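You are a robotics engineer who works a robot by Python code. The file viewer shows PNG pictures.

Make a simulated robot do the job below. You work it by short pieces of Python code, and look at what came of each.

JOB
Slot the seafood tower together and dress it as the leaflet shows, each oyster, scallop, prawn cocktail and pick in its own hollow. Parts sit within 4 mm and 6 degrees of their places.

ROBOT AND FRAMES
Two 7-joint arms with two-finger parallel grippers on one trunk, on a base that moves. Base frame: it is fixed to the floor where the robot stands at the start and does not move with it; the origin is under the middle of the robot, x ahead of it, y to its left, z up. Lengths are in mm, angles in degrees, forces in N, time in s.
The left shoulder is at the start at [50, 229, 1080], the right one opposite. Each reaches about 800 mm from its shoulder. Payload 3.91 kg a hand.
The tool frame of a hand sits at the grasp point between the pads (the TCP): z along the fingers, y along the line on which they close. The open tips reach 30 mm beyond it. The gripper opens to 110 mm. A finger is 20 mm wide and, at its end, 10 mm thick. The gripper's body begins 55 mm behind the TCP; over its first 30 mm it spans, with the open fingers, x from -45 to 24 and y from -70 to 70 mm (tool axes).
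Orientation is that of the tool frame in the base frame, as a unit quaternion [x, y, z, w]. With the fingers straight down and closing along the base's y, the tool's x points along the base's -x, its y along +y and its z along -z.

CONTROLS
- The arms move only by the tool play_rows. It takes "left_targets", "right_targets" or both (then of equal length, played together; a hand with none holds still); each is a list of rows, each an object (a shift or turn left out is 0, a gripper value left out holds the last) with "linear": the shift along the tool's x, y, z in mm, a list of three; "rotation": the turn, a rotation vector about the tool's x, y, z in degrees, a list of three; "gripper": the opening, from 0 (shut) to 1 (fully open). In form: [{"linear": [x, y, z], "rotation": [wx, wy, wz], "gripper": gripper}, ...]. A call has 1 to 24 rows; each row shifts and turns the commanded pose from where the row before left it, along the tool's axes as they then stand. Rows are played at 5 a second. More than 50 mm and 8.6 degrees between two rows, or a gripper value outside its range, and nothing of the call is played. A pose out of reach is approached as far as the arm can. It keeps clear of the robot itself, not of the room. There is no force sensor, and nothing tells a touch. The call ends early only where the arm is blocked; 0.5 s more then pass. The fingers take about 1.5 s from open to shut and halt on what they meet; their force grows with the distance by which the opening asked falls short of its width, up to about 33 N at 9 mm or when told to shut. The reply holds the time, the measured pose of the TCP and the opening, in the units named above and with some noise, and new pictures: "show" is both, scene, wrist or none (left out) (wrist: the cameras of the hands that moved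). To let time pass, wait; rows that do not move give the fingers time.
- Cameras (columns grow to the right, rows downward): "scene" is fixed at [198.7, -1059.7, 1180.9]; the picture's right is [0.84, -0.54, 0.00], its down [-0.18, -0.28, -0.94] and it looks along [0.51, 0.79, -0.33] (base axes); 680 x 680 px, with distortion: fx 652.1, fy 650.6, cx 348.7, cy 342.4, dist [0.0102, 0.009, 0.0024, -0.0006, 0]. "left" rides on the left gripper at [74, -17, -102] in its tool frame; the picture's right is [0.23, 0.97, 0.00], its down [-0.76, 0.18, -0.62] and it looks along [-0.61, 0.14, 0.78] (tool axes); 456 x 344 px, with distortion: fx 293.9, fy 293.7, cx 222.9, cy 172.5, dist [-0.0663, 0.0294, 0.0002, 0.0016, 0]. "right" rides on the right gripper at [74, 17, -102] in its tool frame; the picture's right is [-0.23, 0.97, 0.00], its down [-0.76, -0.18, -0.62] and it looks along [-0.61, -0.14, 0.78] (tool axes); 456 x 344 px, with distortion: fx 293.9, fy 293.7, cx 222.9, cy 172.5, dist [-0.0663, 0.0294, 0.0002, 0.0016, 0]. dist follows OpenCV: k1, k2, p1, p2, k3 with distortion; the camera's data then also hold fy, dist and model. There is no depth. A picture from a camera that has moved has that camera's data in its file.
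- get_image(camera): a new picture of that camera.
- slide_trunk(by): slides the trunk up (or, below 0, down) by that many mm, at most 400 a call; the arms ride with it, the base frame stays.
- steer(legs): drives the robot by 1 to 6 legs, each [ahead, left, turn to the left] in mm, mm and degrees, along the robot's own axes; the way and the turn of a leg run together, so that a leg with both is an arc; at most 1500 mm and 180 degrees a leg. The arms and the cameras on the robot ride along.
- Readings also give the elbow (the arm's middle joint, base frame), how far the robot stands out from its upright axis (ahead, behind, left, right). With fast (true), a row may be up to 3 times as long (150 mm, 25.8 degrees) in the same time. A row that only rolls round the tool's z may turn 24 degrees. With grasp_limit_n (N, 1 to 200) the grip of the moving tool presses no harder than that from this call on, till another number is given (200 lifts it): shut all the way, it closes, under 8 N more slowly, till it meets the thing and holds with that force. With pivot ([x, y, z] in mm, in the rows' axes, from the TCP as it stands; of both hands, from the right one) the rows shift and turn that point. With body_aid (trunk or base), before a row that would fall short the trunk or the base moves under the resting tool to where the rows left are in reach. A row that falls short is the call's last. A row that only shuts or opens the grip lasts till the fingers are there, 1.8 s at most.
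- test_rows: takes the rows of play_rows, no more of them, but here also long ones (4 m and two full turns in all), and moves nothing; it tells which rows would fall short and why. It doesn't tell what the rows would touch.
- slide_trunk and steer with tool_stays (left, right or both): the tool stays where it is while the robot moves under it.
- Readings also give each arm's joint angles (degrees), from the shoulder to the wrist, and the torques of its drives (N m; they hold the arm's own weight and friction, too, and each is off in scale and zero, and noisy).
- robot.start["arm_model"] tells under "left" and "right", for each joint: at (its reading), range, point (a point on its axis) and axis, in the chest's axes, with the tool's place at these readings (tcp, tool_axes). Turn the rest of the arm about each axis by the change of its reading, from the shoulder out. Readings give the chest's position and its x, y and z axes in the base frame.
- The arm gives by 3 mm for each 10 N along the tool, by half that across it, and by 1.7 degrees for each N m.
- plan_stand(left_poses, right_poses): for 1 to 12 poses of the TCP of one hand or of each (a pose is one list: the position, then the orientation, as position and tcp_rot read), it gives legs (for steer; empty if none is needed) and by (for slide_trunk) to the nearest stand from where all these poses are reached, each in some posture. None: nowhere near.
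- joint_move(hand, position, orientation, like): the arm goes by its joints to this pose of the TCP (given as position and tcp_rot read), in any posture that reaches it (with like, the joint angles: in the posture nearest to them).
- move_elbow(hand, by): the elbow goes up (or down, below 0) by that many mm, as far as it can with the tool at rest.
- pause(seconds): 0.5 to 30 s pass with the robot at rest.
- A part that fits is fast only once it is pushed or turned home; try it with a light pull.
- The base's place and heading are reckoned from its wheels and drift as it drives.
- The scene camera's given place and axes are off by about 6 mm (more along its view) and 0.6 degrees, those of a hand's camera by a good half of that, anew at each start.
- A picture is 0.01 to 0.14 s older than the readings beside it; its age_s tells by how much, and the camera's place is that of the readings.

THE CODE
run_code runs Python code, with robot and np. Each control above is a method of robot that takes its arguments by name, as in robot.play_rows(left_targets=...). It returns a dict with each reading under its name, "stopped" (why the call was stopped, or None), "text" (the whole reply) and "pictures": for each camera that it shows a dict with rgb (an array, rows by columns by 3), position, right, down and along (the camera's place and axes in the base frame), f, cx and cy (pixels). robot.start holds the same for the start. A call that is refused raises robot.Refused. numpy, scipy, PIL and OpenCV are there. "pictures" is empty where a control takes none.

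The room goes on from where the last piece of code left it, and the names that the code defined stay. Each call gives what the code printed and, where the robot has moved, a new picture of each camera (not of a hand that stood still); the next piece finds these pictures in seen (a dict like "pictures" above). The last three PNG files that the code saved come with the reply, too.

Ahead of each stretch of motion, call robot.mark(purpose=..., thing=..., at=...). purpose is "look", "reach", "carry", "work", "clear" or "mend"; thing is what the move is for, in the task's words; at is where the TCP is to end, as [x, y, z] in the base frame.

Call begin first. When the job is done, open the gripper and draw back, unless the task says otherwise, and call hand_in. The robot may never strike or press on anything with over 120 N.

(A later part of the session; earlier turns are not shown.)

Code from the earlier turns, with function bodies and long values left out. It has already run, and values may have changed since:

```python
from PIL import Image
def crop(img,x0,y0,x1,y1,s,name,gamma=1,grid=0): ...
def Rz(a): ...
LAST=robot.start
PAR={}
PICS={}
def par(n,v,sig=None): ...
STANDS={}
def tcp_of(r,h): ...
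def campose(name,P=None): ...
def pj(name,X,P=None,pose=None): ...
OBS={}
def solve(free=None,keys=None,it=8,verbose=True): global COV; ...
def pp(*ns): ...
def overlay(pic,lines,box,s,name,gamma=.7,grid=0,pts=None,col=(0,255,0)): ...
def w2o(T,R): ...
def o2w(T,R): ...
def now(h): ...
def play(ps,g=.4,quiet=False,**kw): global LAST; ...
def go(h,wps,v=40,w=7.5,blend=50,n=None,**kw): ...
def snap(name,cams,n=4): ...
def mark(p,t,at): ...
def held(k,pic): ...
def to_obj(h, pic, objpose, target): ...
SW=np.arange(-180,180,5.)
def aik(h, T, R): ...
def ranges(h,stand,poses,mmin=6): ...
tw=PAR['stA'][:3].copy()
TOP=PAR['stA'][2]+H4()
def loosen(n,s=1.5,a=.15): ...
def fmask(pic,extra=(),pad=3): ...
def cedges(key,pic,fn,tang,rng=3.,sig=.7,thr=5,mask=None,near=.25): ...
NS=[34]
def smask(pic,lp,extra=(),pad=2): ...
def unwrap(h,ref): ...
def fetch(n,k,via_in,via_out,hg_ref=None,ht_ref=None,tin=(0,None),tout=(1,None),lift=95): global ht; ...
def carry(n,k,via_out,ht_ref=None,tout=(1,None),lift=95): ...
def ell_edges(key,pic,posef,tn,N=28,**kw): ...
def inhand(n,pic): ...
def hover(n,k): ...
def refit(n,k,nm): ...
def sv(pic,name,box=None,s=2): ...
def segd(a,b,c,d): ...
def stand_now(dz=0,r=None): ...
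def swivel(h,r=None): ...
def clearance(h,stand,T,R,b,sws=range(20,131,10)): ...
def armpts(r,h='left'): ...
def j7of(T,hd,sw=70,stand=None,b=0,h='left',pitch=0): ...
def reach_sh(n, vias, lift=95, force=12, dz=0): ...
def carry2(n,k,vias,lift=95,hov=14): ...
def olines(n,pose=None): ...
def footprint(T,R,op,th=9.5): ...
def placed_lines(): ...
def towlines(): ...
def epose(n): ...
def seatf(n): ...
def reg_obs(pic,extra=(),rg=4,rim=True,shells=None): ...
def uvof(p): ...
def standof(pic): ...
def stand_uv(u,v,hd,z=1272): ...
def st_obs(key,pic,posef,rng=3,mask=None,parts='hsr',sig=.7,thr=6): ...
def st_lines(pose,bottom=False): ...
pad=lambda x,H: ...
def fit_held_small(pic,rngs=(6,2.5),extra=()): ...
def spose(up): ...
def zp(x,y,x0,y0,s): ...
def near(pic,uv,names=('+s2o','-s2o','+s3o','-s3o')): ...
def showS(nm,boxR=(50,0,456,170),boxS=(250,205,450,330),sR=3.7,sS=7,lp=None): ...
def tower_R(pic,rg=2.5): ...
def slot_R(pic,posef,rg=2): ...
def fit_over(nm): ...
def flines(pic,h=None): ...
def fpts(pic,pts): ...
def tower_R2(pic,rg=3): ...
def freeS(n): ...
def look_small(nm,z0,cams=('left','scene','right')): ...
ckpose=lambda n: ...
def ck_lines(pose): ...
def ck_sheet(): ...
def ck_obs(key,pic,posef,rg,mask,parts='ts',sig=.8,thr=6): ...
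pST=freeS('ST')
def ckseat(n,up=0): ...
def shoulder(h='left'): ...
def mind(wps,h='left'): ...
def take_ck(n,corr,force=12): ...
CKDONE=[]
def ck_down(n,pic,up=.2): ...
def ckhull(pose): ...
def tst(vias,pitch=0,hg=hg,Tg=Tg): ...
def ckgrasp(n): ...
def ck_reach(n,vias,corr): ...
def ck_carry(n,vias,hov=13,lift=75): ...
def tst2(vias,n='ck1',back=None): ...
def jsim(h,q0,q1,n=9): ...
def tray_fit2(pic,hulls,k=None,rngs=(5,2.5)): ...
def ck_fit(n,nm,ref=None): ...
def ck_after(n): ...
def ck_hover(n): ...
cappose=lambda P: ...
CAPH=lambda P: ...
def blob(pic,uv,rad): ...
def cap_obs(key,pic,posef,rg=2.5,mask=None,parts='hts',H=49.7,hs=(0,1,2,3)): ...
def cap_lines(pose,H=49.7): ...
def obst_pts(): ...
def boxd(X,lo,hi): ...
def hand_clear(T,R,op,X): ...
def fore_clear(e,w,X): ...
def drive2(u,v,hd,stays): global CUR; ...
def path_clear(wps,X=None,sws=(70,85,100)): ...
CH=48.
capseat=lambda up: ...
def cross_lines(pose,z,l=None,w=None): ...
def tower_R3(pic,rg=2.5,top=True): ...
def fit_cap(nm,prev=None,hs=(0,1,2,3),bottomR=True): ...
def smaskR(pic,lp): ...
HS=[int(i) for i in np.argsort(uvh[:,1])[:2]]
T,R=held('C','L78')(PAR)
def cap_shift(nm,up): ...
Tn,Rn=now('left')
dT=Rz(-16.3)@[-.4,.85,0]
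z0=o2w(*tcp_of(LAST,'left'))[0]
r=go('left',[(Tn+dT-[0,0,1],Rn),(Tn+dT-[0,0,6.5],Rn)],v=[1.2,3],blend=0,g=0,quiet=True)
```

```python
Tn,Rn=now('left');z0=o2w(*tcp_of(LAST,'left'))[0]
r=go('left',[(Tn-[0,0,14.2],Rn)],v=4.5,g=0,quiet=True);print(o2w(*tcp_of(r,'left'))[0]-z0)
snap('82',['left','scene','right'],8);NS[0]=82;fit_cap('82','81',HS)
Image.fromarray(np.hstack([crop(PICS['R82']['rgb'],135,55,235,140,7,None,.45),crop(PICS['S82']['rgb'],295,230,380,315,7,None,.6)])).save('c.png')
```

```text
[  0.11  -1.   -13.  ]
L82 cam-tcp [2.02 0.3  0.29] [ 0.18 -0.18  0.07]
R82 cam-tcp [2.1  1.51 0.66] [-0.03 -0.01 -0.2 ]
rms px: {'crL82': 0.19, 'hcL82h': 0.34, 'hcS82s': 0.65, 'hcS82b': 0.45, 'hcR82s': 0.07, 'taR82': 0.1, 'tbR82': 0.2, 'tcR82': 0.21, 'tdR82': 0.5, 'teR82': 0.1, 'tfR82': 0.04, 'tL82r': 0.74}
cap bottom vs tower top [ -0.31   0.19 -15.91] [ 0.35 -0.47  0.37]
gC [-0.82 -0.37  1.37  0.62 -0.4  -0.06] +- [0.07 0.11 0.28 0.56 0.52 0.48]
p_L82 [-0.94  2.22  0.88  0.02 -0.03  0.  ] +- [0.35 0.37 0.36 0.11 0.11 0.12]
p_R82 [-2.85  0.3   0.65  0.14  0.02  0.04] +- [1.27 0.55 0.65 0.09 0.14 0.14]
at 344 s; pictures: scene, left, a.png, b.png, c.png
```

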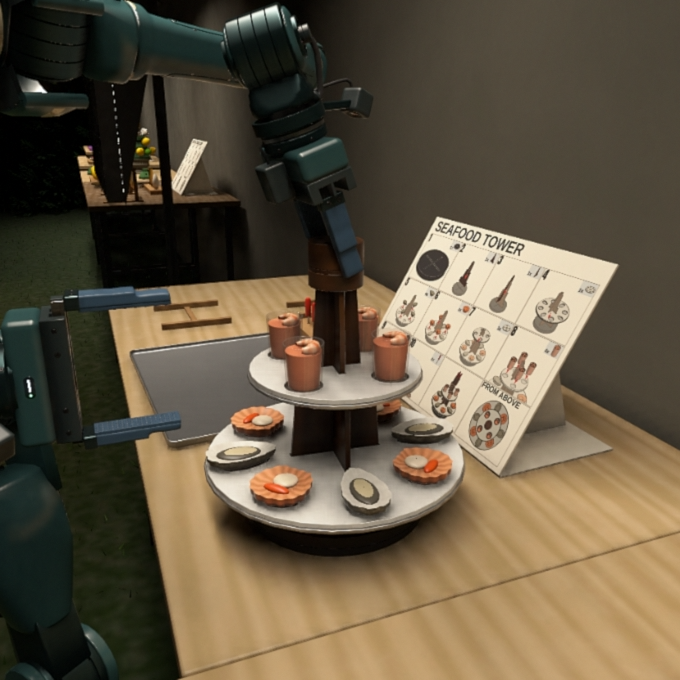

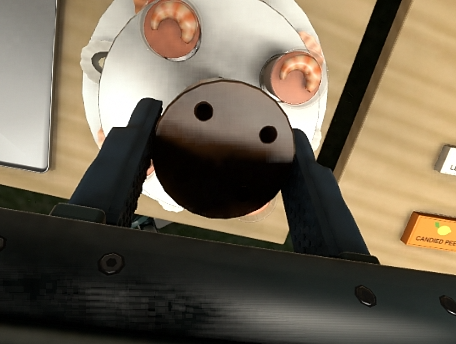

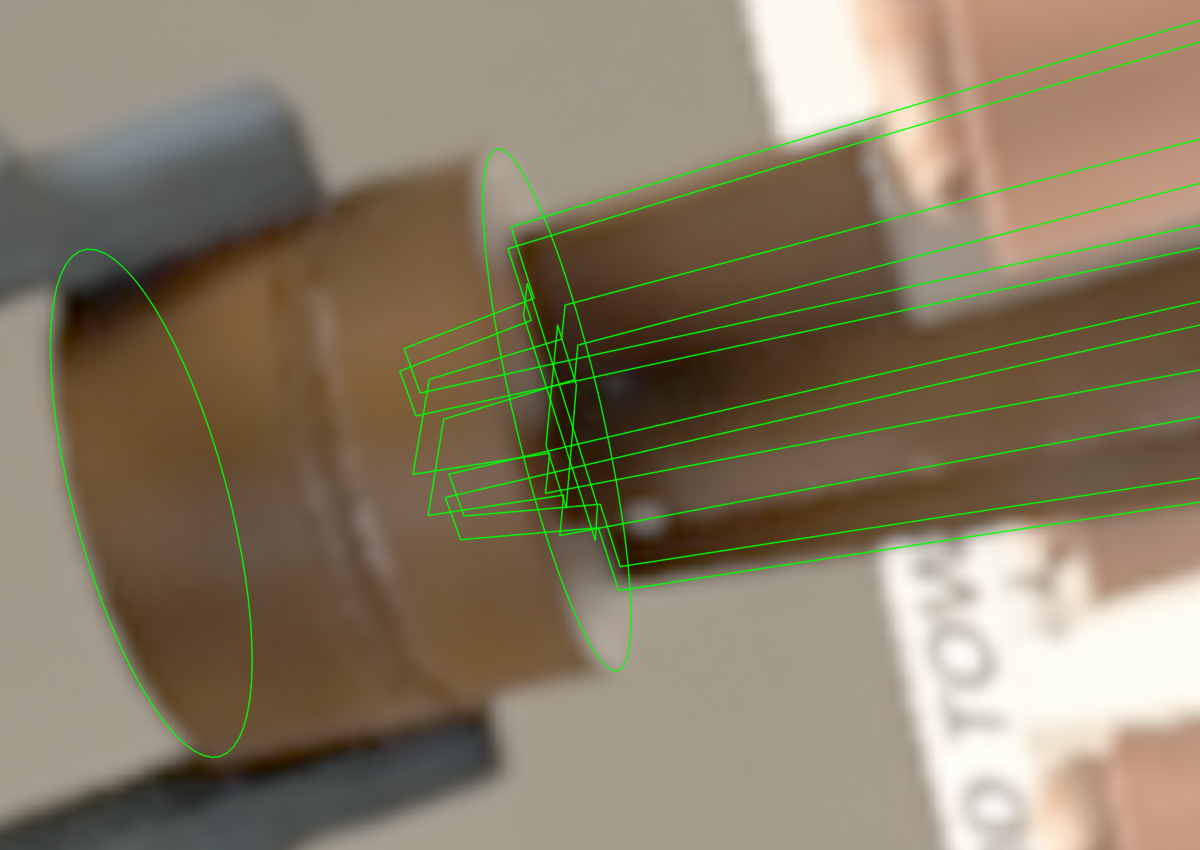

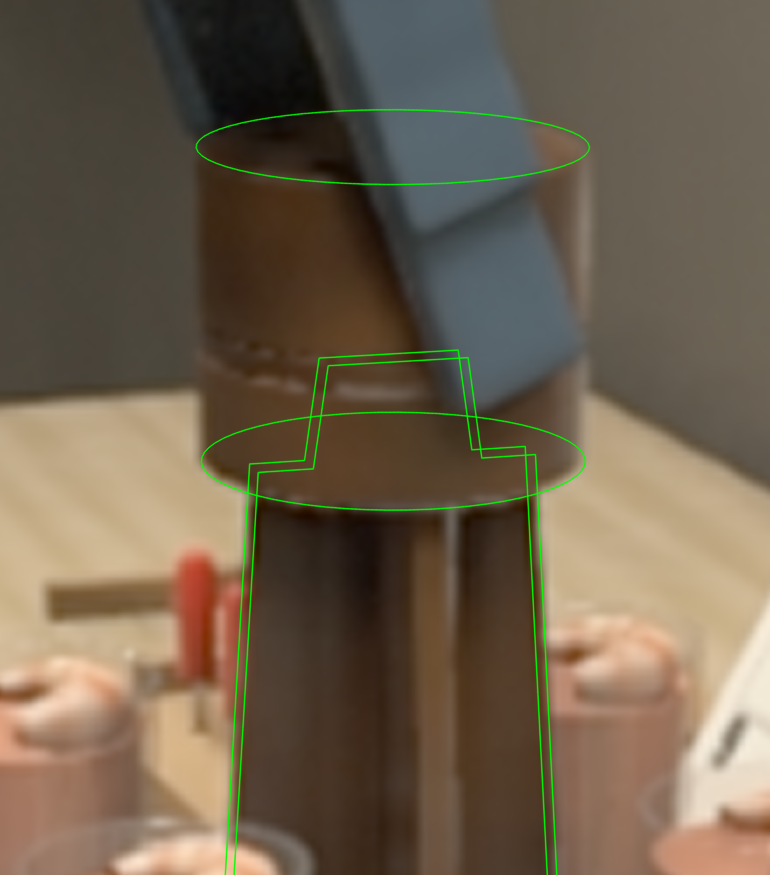

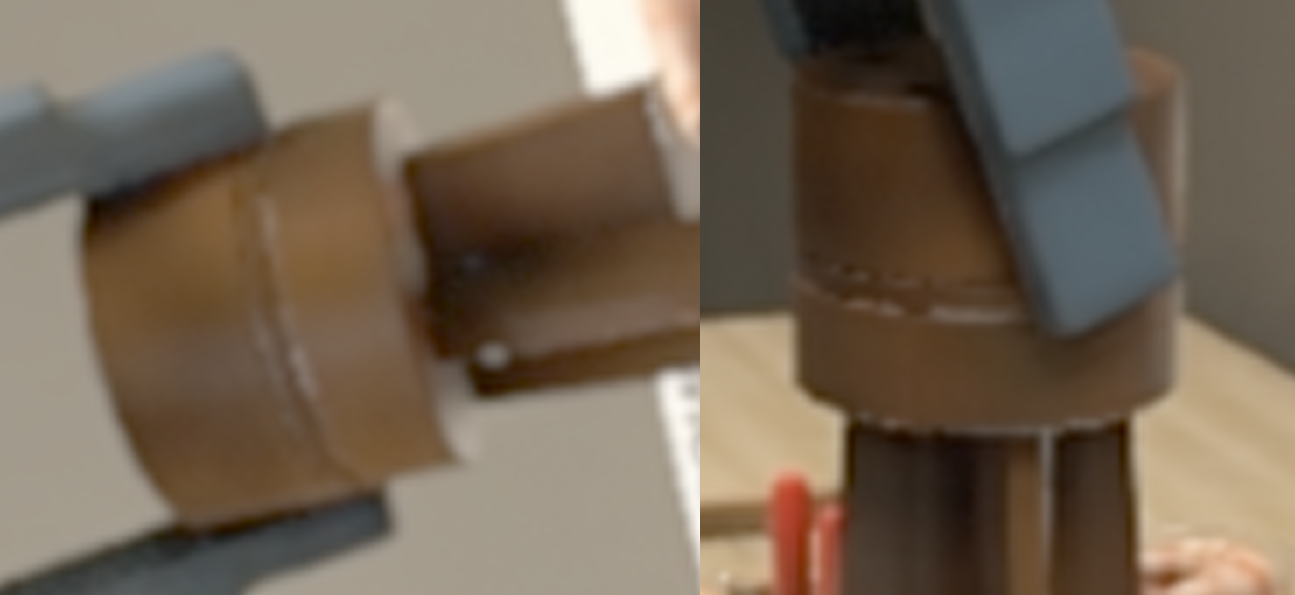

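```python
Tn,Rn=now('left');To,Ro=w2o(Tn-[0,0,.8],Rn);mark('clear','cap',Tn+[0,0,55])
play({'left':[(To,Ro,0),(To,Ro,63/110),(To,Ro,68/110),(To,Ro,72/110)]},g=0,quiet=True)
go('left',[(Tn+[0,0,55],Rn)],v=22,quiet=True)
snap('83',['left','scene','right'],8);NS[0]=83
par('CT',np.r_[tw[:2],1064.5,0,0,0],[2,2,2,.5,.5,3]);pCT=freeS('CT');loosen('L83',2,.12);loosen('R83',2.5,.15);PAR['p_R83'][:]=PAR['p_R82'];PAR['p_L83'][:]=PAR['p_L82']
a40=np.linspace(0,2*np.pi,40,endpoint=False)
def ct_obs(lp,rg,mask=None,hs=(0,1,2,3)):
    def f(P,e=0): T,R=pCT(P);return np.c_[np.cos(a40+e),np.sin(a40+e),0*a40]*P['capd'][0]@R.T+T
    m=mask or fmask(lp);cedges('ct'+lp,lp,f,lambda P:f(P,.01),rng=rg,mask=m,thr=5);return [k for k in['ct'+lp] if k in OBS]+cap_obs('ch'+lp,lp,pCT,rg,m,'h',CH,hs)
for rg in(5,2.5):
    ks=ct_obs('L83',rg)+cap_obs('ctS83','S83',pCT,rg*.5,smask('S83','L83'),'tsb',CH)+cap_obs('ctR83','R83',pCT,rg*.5,smaskR('R83','L83'),'st',CH)+tower_R3('R83',2,False)
    Ts,Rs=pST(PAR);ks+=st_obs('tL83','L83',pST,rg*.6,fmask('L83',[ckhull(ckseat(m)) for m in CKDONE]+[np.vstack(cap_lines(pCT(PAR),CH)[:2])]),'r')
    solve(free=['CT','p_L83','p_R83','capd'],keys=ks,verbose=rg<3)
pp('CT','capd','p_L83');print(PAR['CT'][:2]-tw[:2])
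L=cap_lines(pCT(PAR),CH)
Image.fromarray(np.hstack([overlay('L83',L[:1]+L[2:],(150,70,280,200),5,None,.5),overlay('S83',L,(295,220,380,305),650/85+1e-6,None,.6)])).save('a.png');crop(PICS['R83']['rgb'],135,55,235,140,7,'b.png',.45);
```

```text
L83 cam-tcp [ 1.64 -0.57  1.  ] [-0.12 -0.05  0.02]
R83 cam-tcp [2.1  1.41 0.66] [-0.05 -0.   -0.19]
rms px: {'ctL83': 0.34, 'chL83h': 0.83, 'ctS83t': 0.14, 'ctS83s': 0.32, 'ctS83b': 0.48, 'ctR83t': 0.1, 'ctR83s': 0.11, 'taR83': 0.0, 'tbR83': 0.12, 'tcR83': 0.25, 'tdR83': 0.37, 'tL83r': 0.56}
CT [ 564.53 -494.58 1064.82   -0.02   -0.01    1.22] +- [0.28 0.27 0.19 0.34 0.38 0.49]
capd [29.15 19.02  3.4 ] +- [    0.11     0.18 10000.  ]
p_L83 [-0.03  1.27  1.25  0.02  0.08 -0.  ] +- [0.35 0.32 0.59 0.1  0.1  0.12]
[-0.57 -0.04]
at 346 s; pictures: scene, left, a.png, b.png
```

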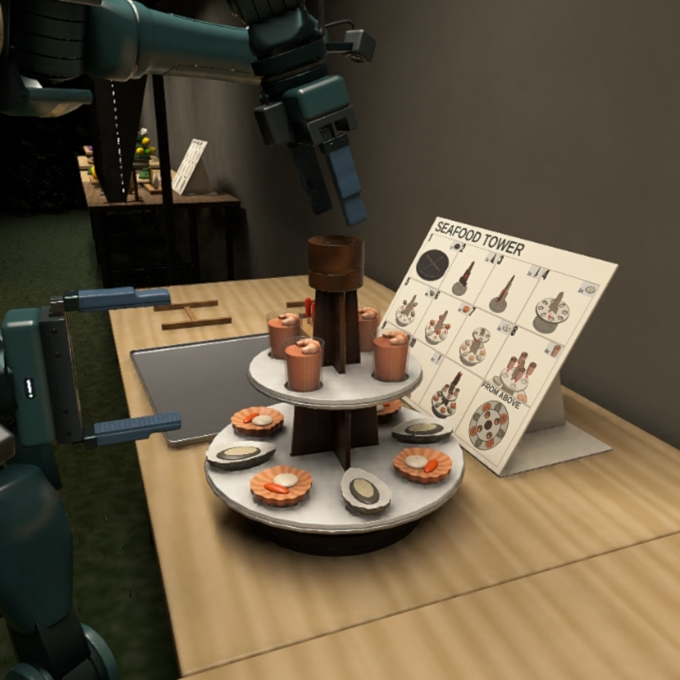

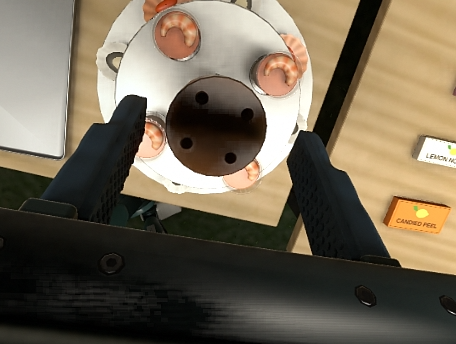

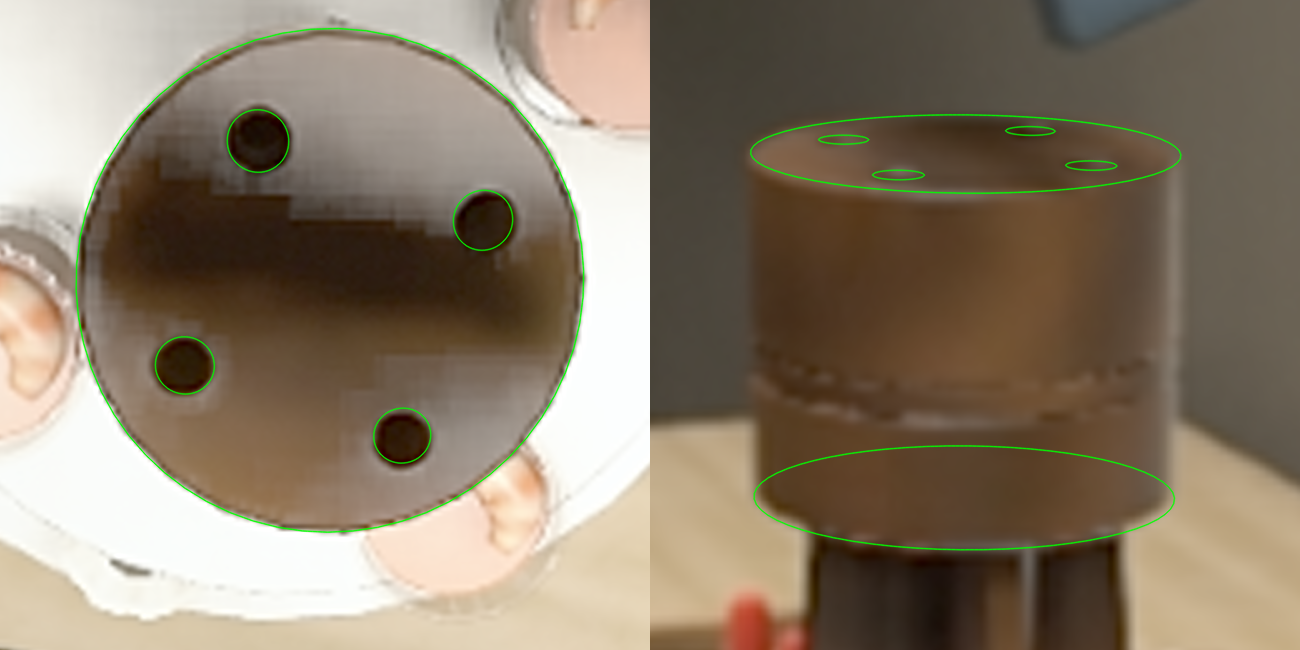

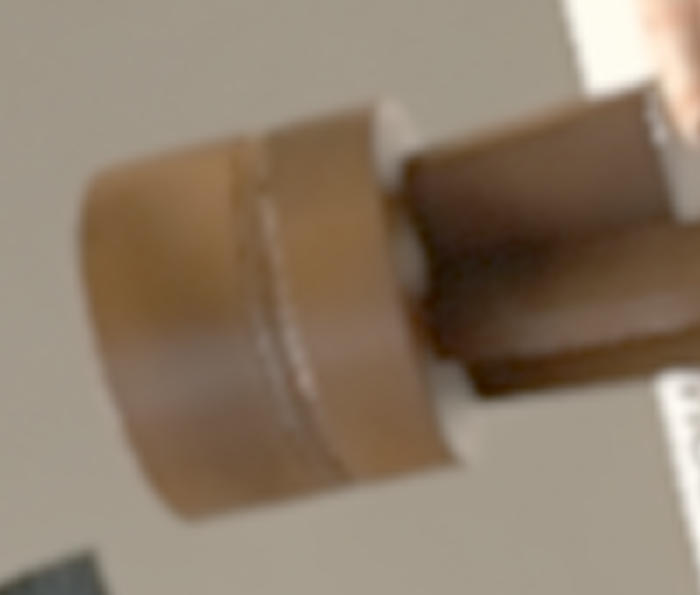

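```python
import inspect
print(list(PICS.keys())[:30], len(PICS))
print(LAST['text'])
S=PICS['S83']['rgb'];print(S.shape)
crop(S,0,0,680,680,1.4,'a.png',.8)
print({k:PAR[k] for k in PAR if k.startswith('pk') or k.startswith('leaf') or k.startswith('rack')})
print([k for k in OBS if k.startswith('pk')])
import os;print([f for f in os.listdir('.') if f.endswith('.png')])
crop(PICS['L83'],0,0,456,344,2,'b.png',.8);crop(PICS['R83'],0,0,456,344,2,'c.png',.8)
```

```text
['S0', 'S1', 'L0', 'R0', 'L1', 'R1', 'L2', 'R2', 'L3', 'R3', 'L4', 'L5', 'L6', 'S6', 'L7', 'S7', 'R7', 'L8', 'S8', 'R8', 'L9', 'S9', 'L10', 'S10', 'L11', 'S11', 'R11', 'L12', 'L13', 'S13'] 199
time: 346.3
left_position: [550.5, -499.9, 1114.9]
left_tcp_rot: [0.983, -0.072, 0.169, 0.011]
left_gripper_width: 72.2
left_joint angles: [68.3, 77.4, -61.0, 135.4, 74.5, -107.8, -64.9]
left_joint torques: [6.81, 2.73, 4.83, -1.14, -0.24, 0.18, -0.18]
left_elbow: [651.8, -243.6, 1245.7]
right_position: [344.8, -507.4, 971.3]
right_tcp_rot: [0.443, -0.55, 0.551, -0.445]
right_gripper_width: 109.7
right_joint angles: [24.9, 19.2, -91.5, 108.0, -68.5, -32.4, 3.4]
right_joint torques: [7.16, -5.45, 4.05, 5.47, -0.8, -0.05, -0.13]
right_elbow: [-124.0, -561.0, 996.2]
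left joints allow a turn about the tool's z of: [100.0, -240.0]
trunk travel left (down, up): [-490.0, 13.0]
robot x, y, heading: [111.3, -290.9, -70.5]
stands out: [391.0, 295.0, 593.0, 363.0]
chest position: [111.8, -294.0, 1270.2]
chest axes: [[0.332, -0.9433, -0.0001], [0.9433, 0.332, 0.0], [0.0, 0.0, 1.0]]
(680, 680, 3)
{'leafc': array([ 769.29, -562.06,  754.09]), 'pk0': array([833.37,  40.51, 836.07]), 'pk1': array([825.47,   0.77, 837.21]), 'pk2': array([817.59, -38.33, 836.61]), 'pk3': array([810.03, -77.44, 837.08]), 'leafd': array([ 832.82, -146.46,  755.51])}
['pk0@S0', 'pk0@L4', 'pk1@S0', 'pk1@L4', 'pk2@S0', 'pk2@L4', 'pk3@S0', 'pk3@L4', 'pk1@L5', 'pk2@L5', 'pk3@L5', 'pk1@L11', 'pk2@L11', 'pk3@L11']
['a.png', 'c.png', 'b.png']
at 346 s; pictures: a.png, b.png, c.png
```

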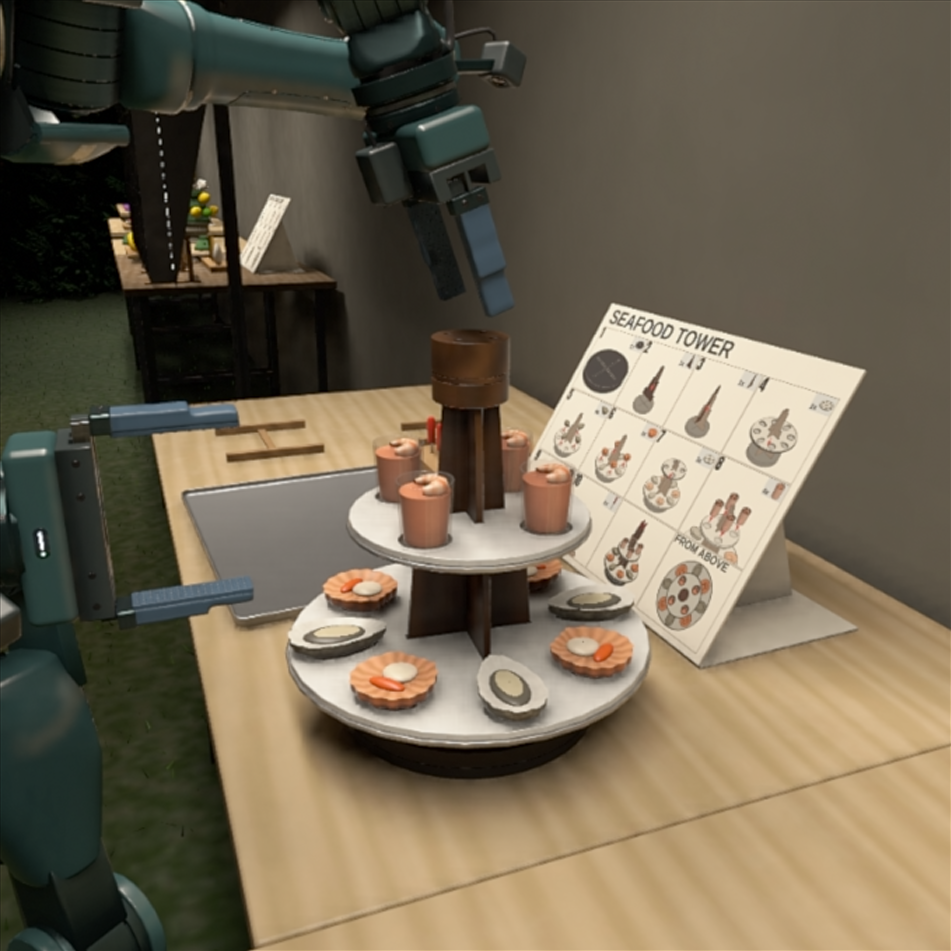

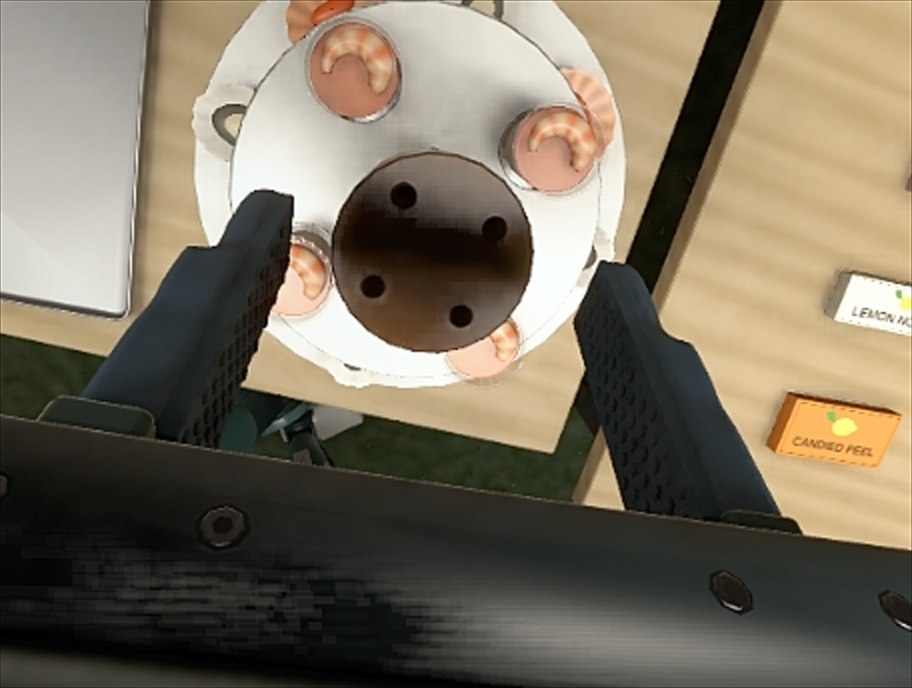

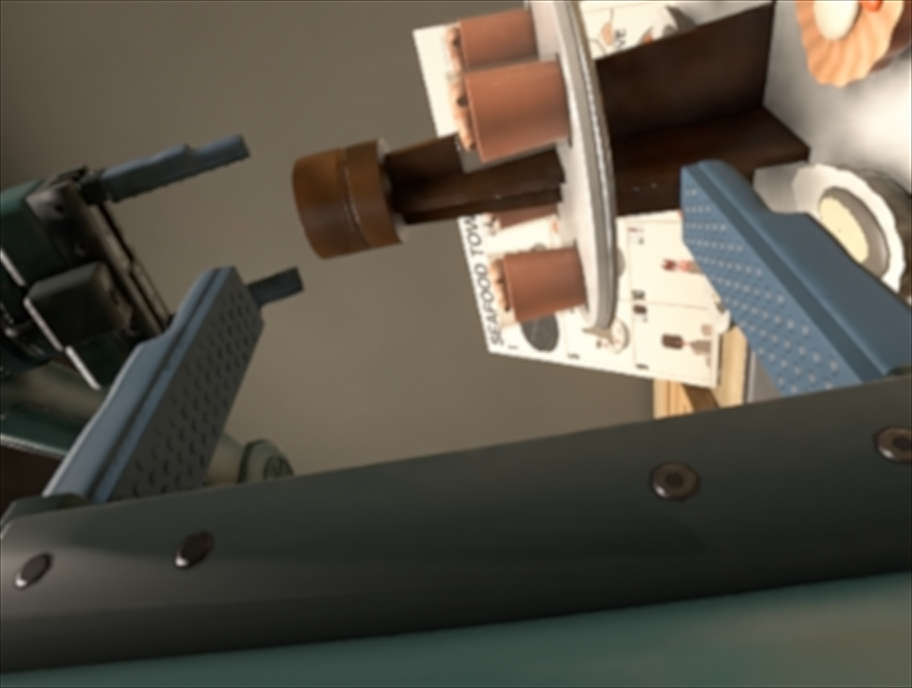

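```python
o=[]
for k in PICS:
    t,R=campose(k);P_=np.array([PAR['pk%d'%i] for i in range(4)])
    Y=(P_-t)@R
    if (Y[:,2]<50).any(): continue
    uv=pj(k,P_);H,Wd=PICS[k]['rgb'].shape[:2]
    ok=((uv[:,0]>0)&(uv[:,0]<Wd)&(uv[:,1]>0)&(uv[:,1]<H*(1 if k[0]=='S' else .7))&(np.abs(Y[:,0]/Y[:,2])<.9))
    if ok.sum()>=2 and k[0]!='S': o.append((k,int(ok.sum()),int(Y[:,2].mean()),np.round(uv[1]).astype(int).tolist()))
print(o)
a=crop(PICS['S0'],380,290,560,480,5,'a.png',.9)
uv=pj('S0',PAR['pk1'])[0].astype(int);crop(PICS['S0'],uv[0]-45,uv[1]-25,uv[0]+55,uv[1]+60,9,'b.png',.9)
uv=pj('L4',PAR['pk1'])[0].astype(int);crop(PICS['L4'],uv[0]-70,uv[1]-50,uv[0]+70,uv[1]+60,7,'c.png',.9)
```

```text
[('L4', 4, 396, [223, 59]), ('L5', 4, 330, [99, 56]), ('L6', 4, 272, [71, 81]), ('L11', 3, 307, [163, 6]), ('L12', 3, 242, [149, 20]), ('R18', 3, 559, [446, 227]), ('L19', 3, 450, [430, 66]), ('L20', 4, 627, [223, 154]), ('L21', 4, 600, [250, 174]), ('L22', 4, 566, [223, 179]), ('L23', 4, 620, [224, 157]), ('L24', 4, 621, [223, 157]), ('L25', 4, 601, [225, 166]), ('L26', 4, 596, [202, 161]), ('L27', 4, 379, [23, 54]), ('L53', 4, 276, [47, 197]), ('R57', 3, 692, [325, 234]), ('R58', 3, 692, [325, 234]), ('R59', 3, 692, [325, 234]), ('R65', 2, 732, [328, 247]), ('R67', 2, 732, [328, 247]), ('L69', 2, 435, [164, 254]), ('R69', 2, 735, [327, 248]), ('R70', 2, 735, [326, 247]), ('R71', 2, 735, [326, 247]), ('R72', 2, 735, [326, 247]), ('R73', 2, 735, [326, 247]), ('R74', 2, 735, [326, 247]), ('R75', 2, 735, [326, 247]), ('R76', 2, 735, [327, 248]), ('R78', 2, 737, [328, 247]), ('R79', 2, 737, [328, 247]), ('R80', 2, 737, [328, 247]), ('R81', 2, 737, [328, 247]), ('R82', 2, 737, [328, 247]), ('R83', 2, 737, [328, 247])]
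at 346 s; pictures: a.png, b.png, c.png
```

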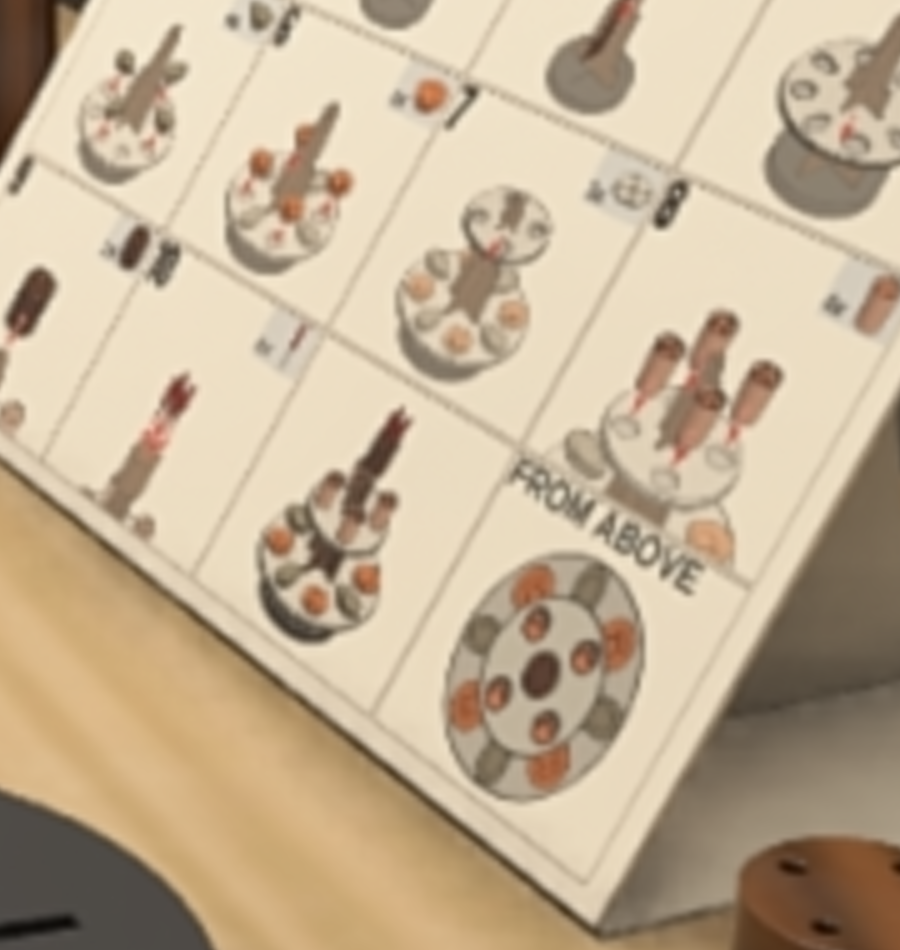

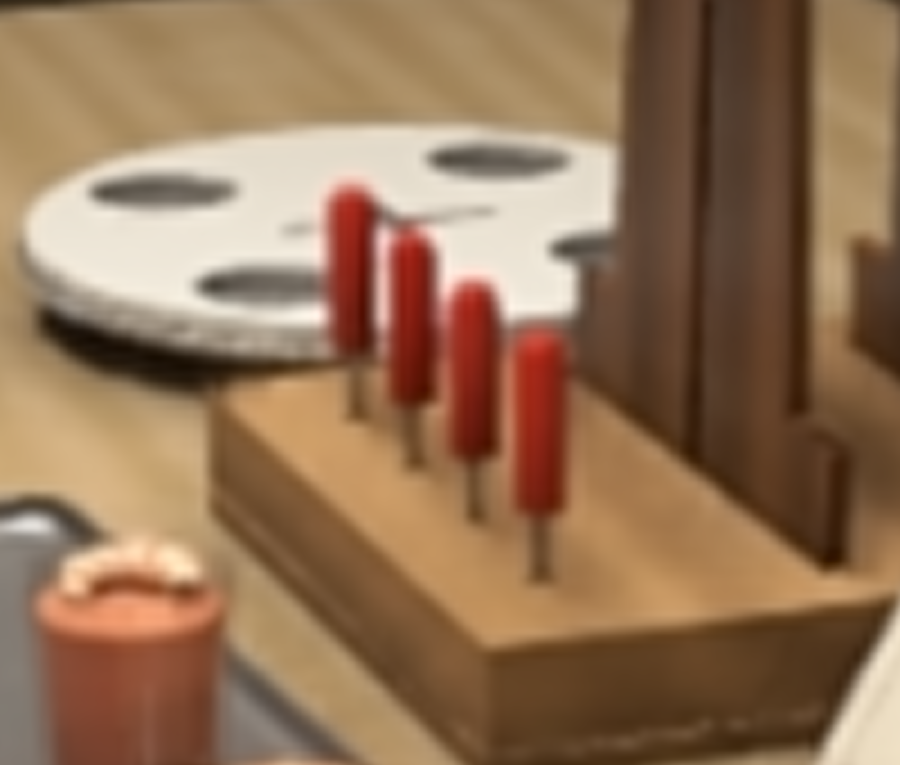

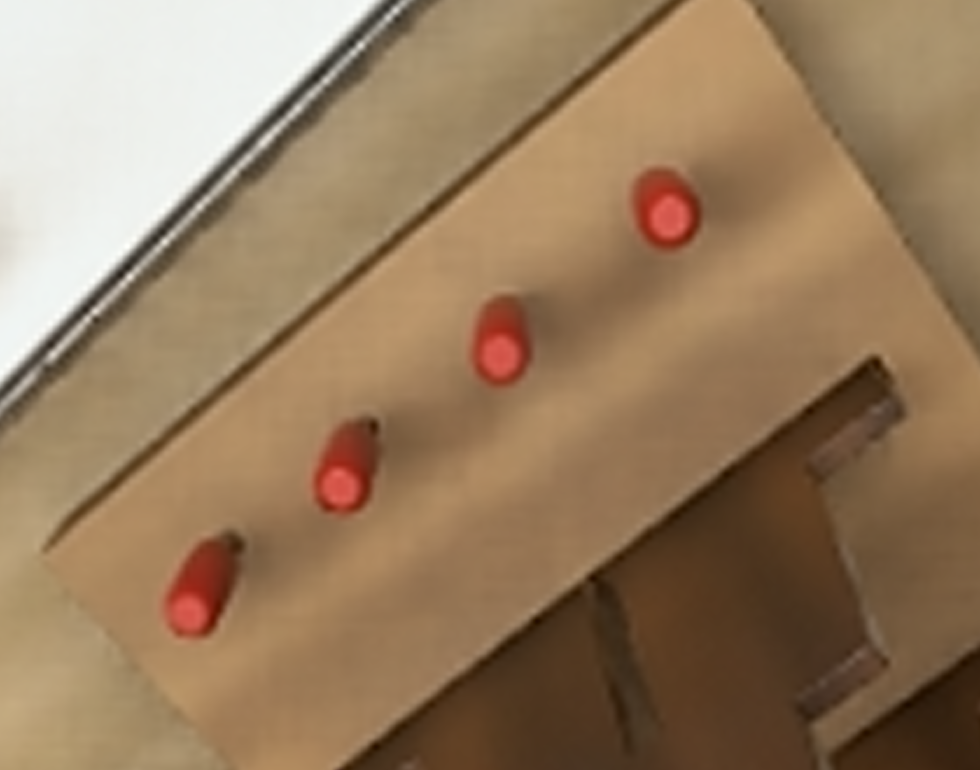

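```python
def cr(k,name,rx=90,ry=70,s=5,i=1.5):
    uv=pj(k,(PAR['pk1']+PAR['pk2'])/2-[0,0,25])[0].astype(int);return crop(PICS[k],uv[0]-rx,uv[1]-ry,uv[0]+rx,uv[1]+ry,s,name,.85,grid=20)
cr('L53','a.png');cr('L6','b.png');cr('L22','c.png',50,40,9)
```

```text
at 346 s; pictures: a.png, b.png, c.png
```

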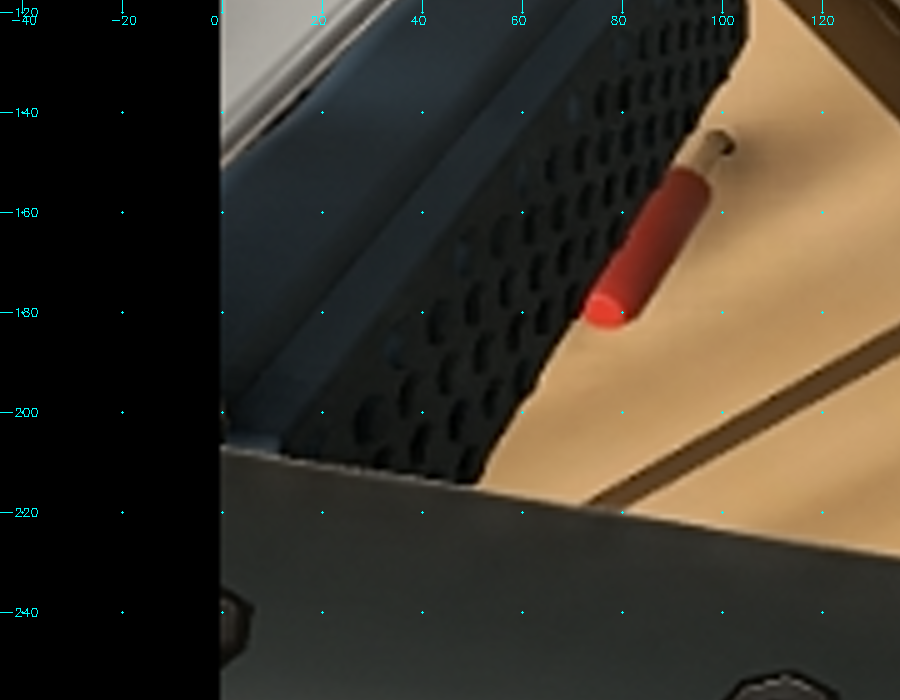

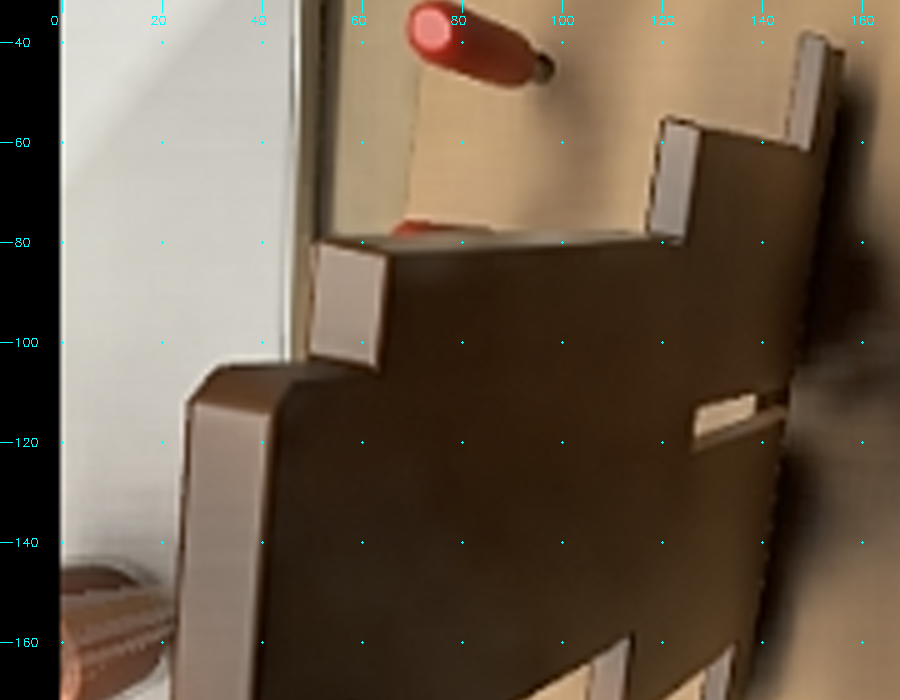

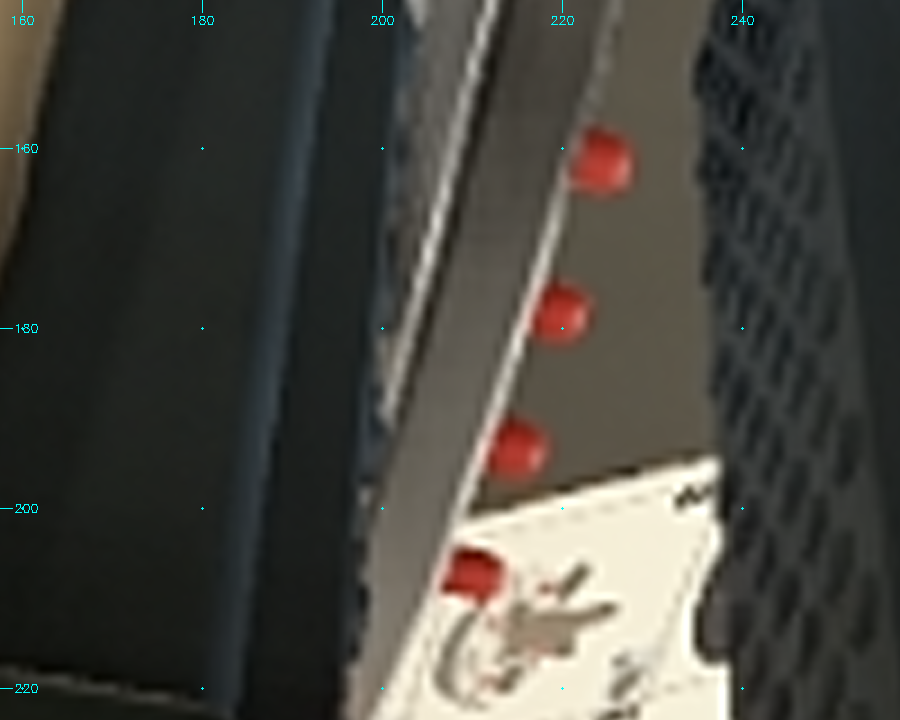

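```python
print(STANDS.keys() if hasattr(STANDS,'keys') else STANDS)
print([(j['range']) for j in robot.start['arm_model']['left']['joints']] if 'joints' in robot.start['arm_model']['left'] else robot.start['arm_model']['left'])
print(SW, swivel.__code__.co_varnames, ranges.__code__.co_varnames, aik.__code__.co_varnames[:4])
for k in STANDS: 
    print(k,STANDS[k])
print(uvof(tw), [uvof(PAR['pk%d'%i]) for i in range(4)])
print(now('left'),now('right'),shoulder('left'),shoulder('right'))
```

```text
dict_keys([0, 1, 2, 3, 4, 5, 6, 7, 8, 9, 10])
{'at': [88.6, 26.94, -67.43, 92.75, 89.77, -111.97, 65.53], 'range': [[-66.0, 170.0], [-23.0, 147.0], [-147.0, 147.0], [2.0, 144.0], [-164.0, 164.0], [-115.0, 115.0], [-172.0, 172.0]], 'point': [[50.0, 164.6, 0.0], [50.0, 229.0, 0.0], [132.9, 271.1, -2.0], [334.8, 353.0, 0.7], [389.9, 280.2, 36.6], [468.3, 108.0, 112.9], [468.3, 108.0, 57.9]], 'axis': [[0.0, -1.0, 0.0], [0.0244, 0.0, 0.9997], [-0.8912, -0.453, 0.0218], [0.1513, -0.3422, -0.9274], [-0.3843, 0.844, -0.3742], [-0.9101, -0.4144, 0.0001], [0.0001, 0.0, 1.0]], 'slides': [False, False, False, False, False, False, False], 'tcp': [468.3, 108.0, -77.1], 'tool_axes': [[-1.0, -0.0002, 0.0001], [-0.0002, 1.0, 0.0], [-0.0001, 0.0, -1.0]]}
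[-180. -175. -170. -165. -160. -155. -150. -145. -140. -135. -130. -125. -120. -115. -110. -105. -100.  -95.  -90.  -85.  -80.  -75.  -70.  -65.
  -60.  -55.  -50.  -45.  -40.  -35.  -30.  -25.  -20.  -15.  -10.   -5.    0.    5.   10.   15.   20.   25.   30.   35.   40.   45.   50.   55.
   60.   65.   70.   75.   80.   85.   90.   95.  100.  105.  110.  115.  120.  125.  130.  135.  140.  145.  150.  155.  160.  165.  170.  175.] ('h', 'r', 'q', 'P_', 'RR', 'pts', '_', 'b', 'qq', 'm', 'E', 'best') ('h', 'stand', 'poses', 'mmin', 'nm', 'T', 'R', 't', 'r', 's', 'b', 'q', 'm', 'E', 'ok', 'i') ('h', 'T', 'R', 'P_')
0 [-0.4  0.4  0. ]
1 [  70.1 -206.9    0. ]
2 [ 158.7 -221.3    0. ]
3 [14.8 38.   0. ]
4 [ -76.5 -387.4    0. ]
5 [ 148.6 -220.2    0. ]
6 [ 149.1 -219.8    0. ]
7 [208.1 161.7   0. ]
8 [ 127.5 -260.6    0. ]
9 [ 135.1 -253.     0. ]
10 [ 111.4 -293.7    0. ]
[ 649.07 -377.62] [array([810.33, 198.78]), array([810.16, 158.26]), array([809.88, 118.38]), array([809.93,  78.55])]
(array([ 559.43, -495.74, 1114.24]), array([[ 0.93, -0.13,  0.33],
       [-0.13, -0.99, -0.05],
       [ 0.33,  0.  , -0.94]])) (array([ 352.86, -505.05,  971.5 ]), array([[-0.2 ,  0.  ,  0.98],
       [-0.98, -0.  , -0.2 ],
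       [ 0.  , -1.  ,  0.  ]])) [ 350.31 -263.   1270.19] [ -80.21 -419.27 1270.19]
at 346 s; pictures: none, as the robot has not moved
```

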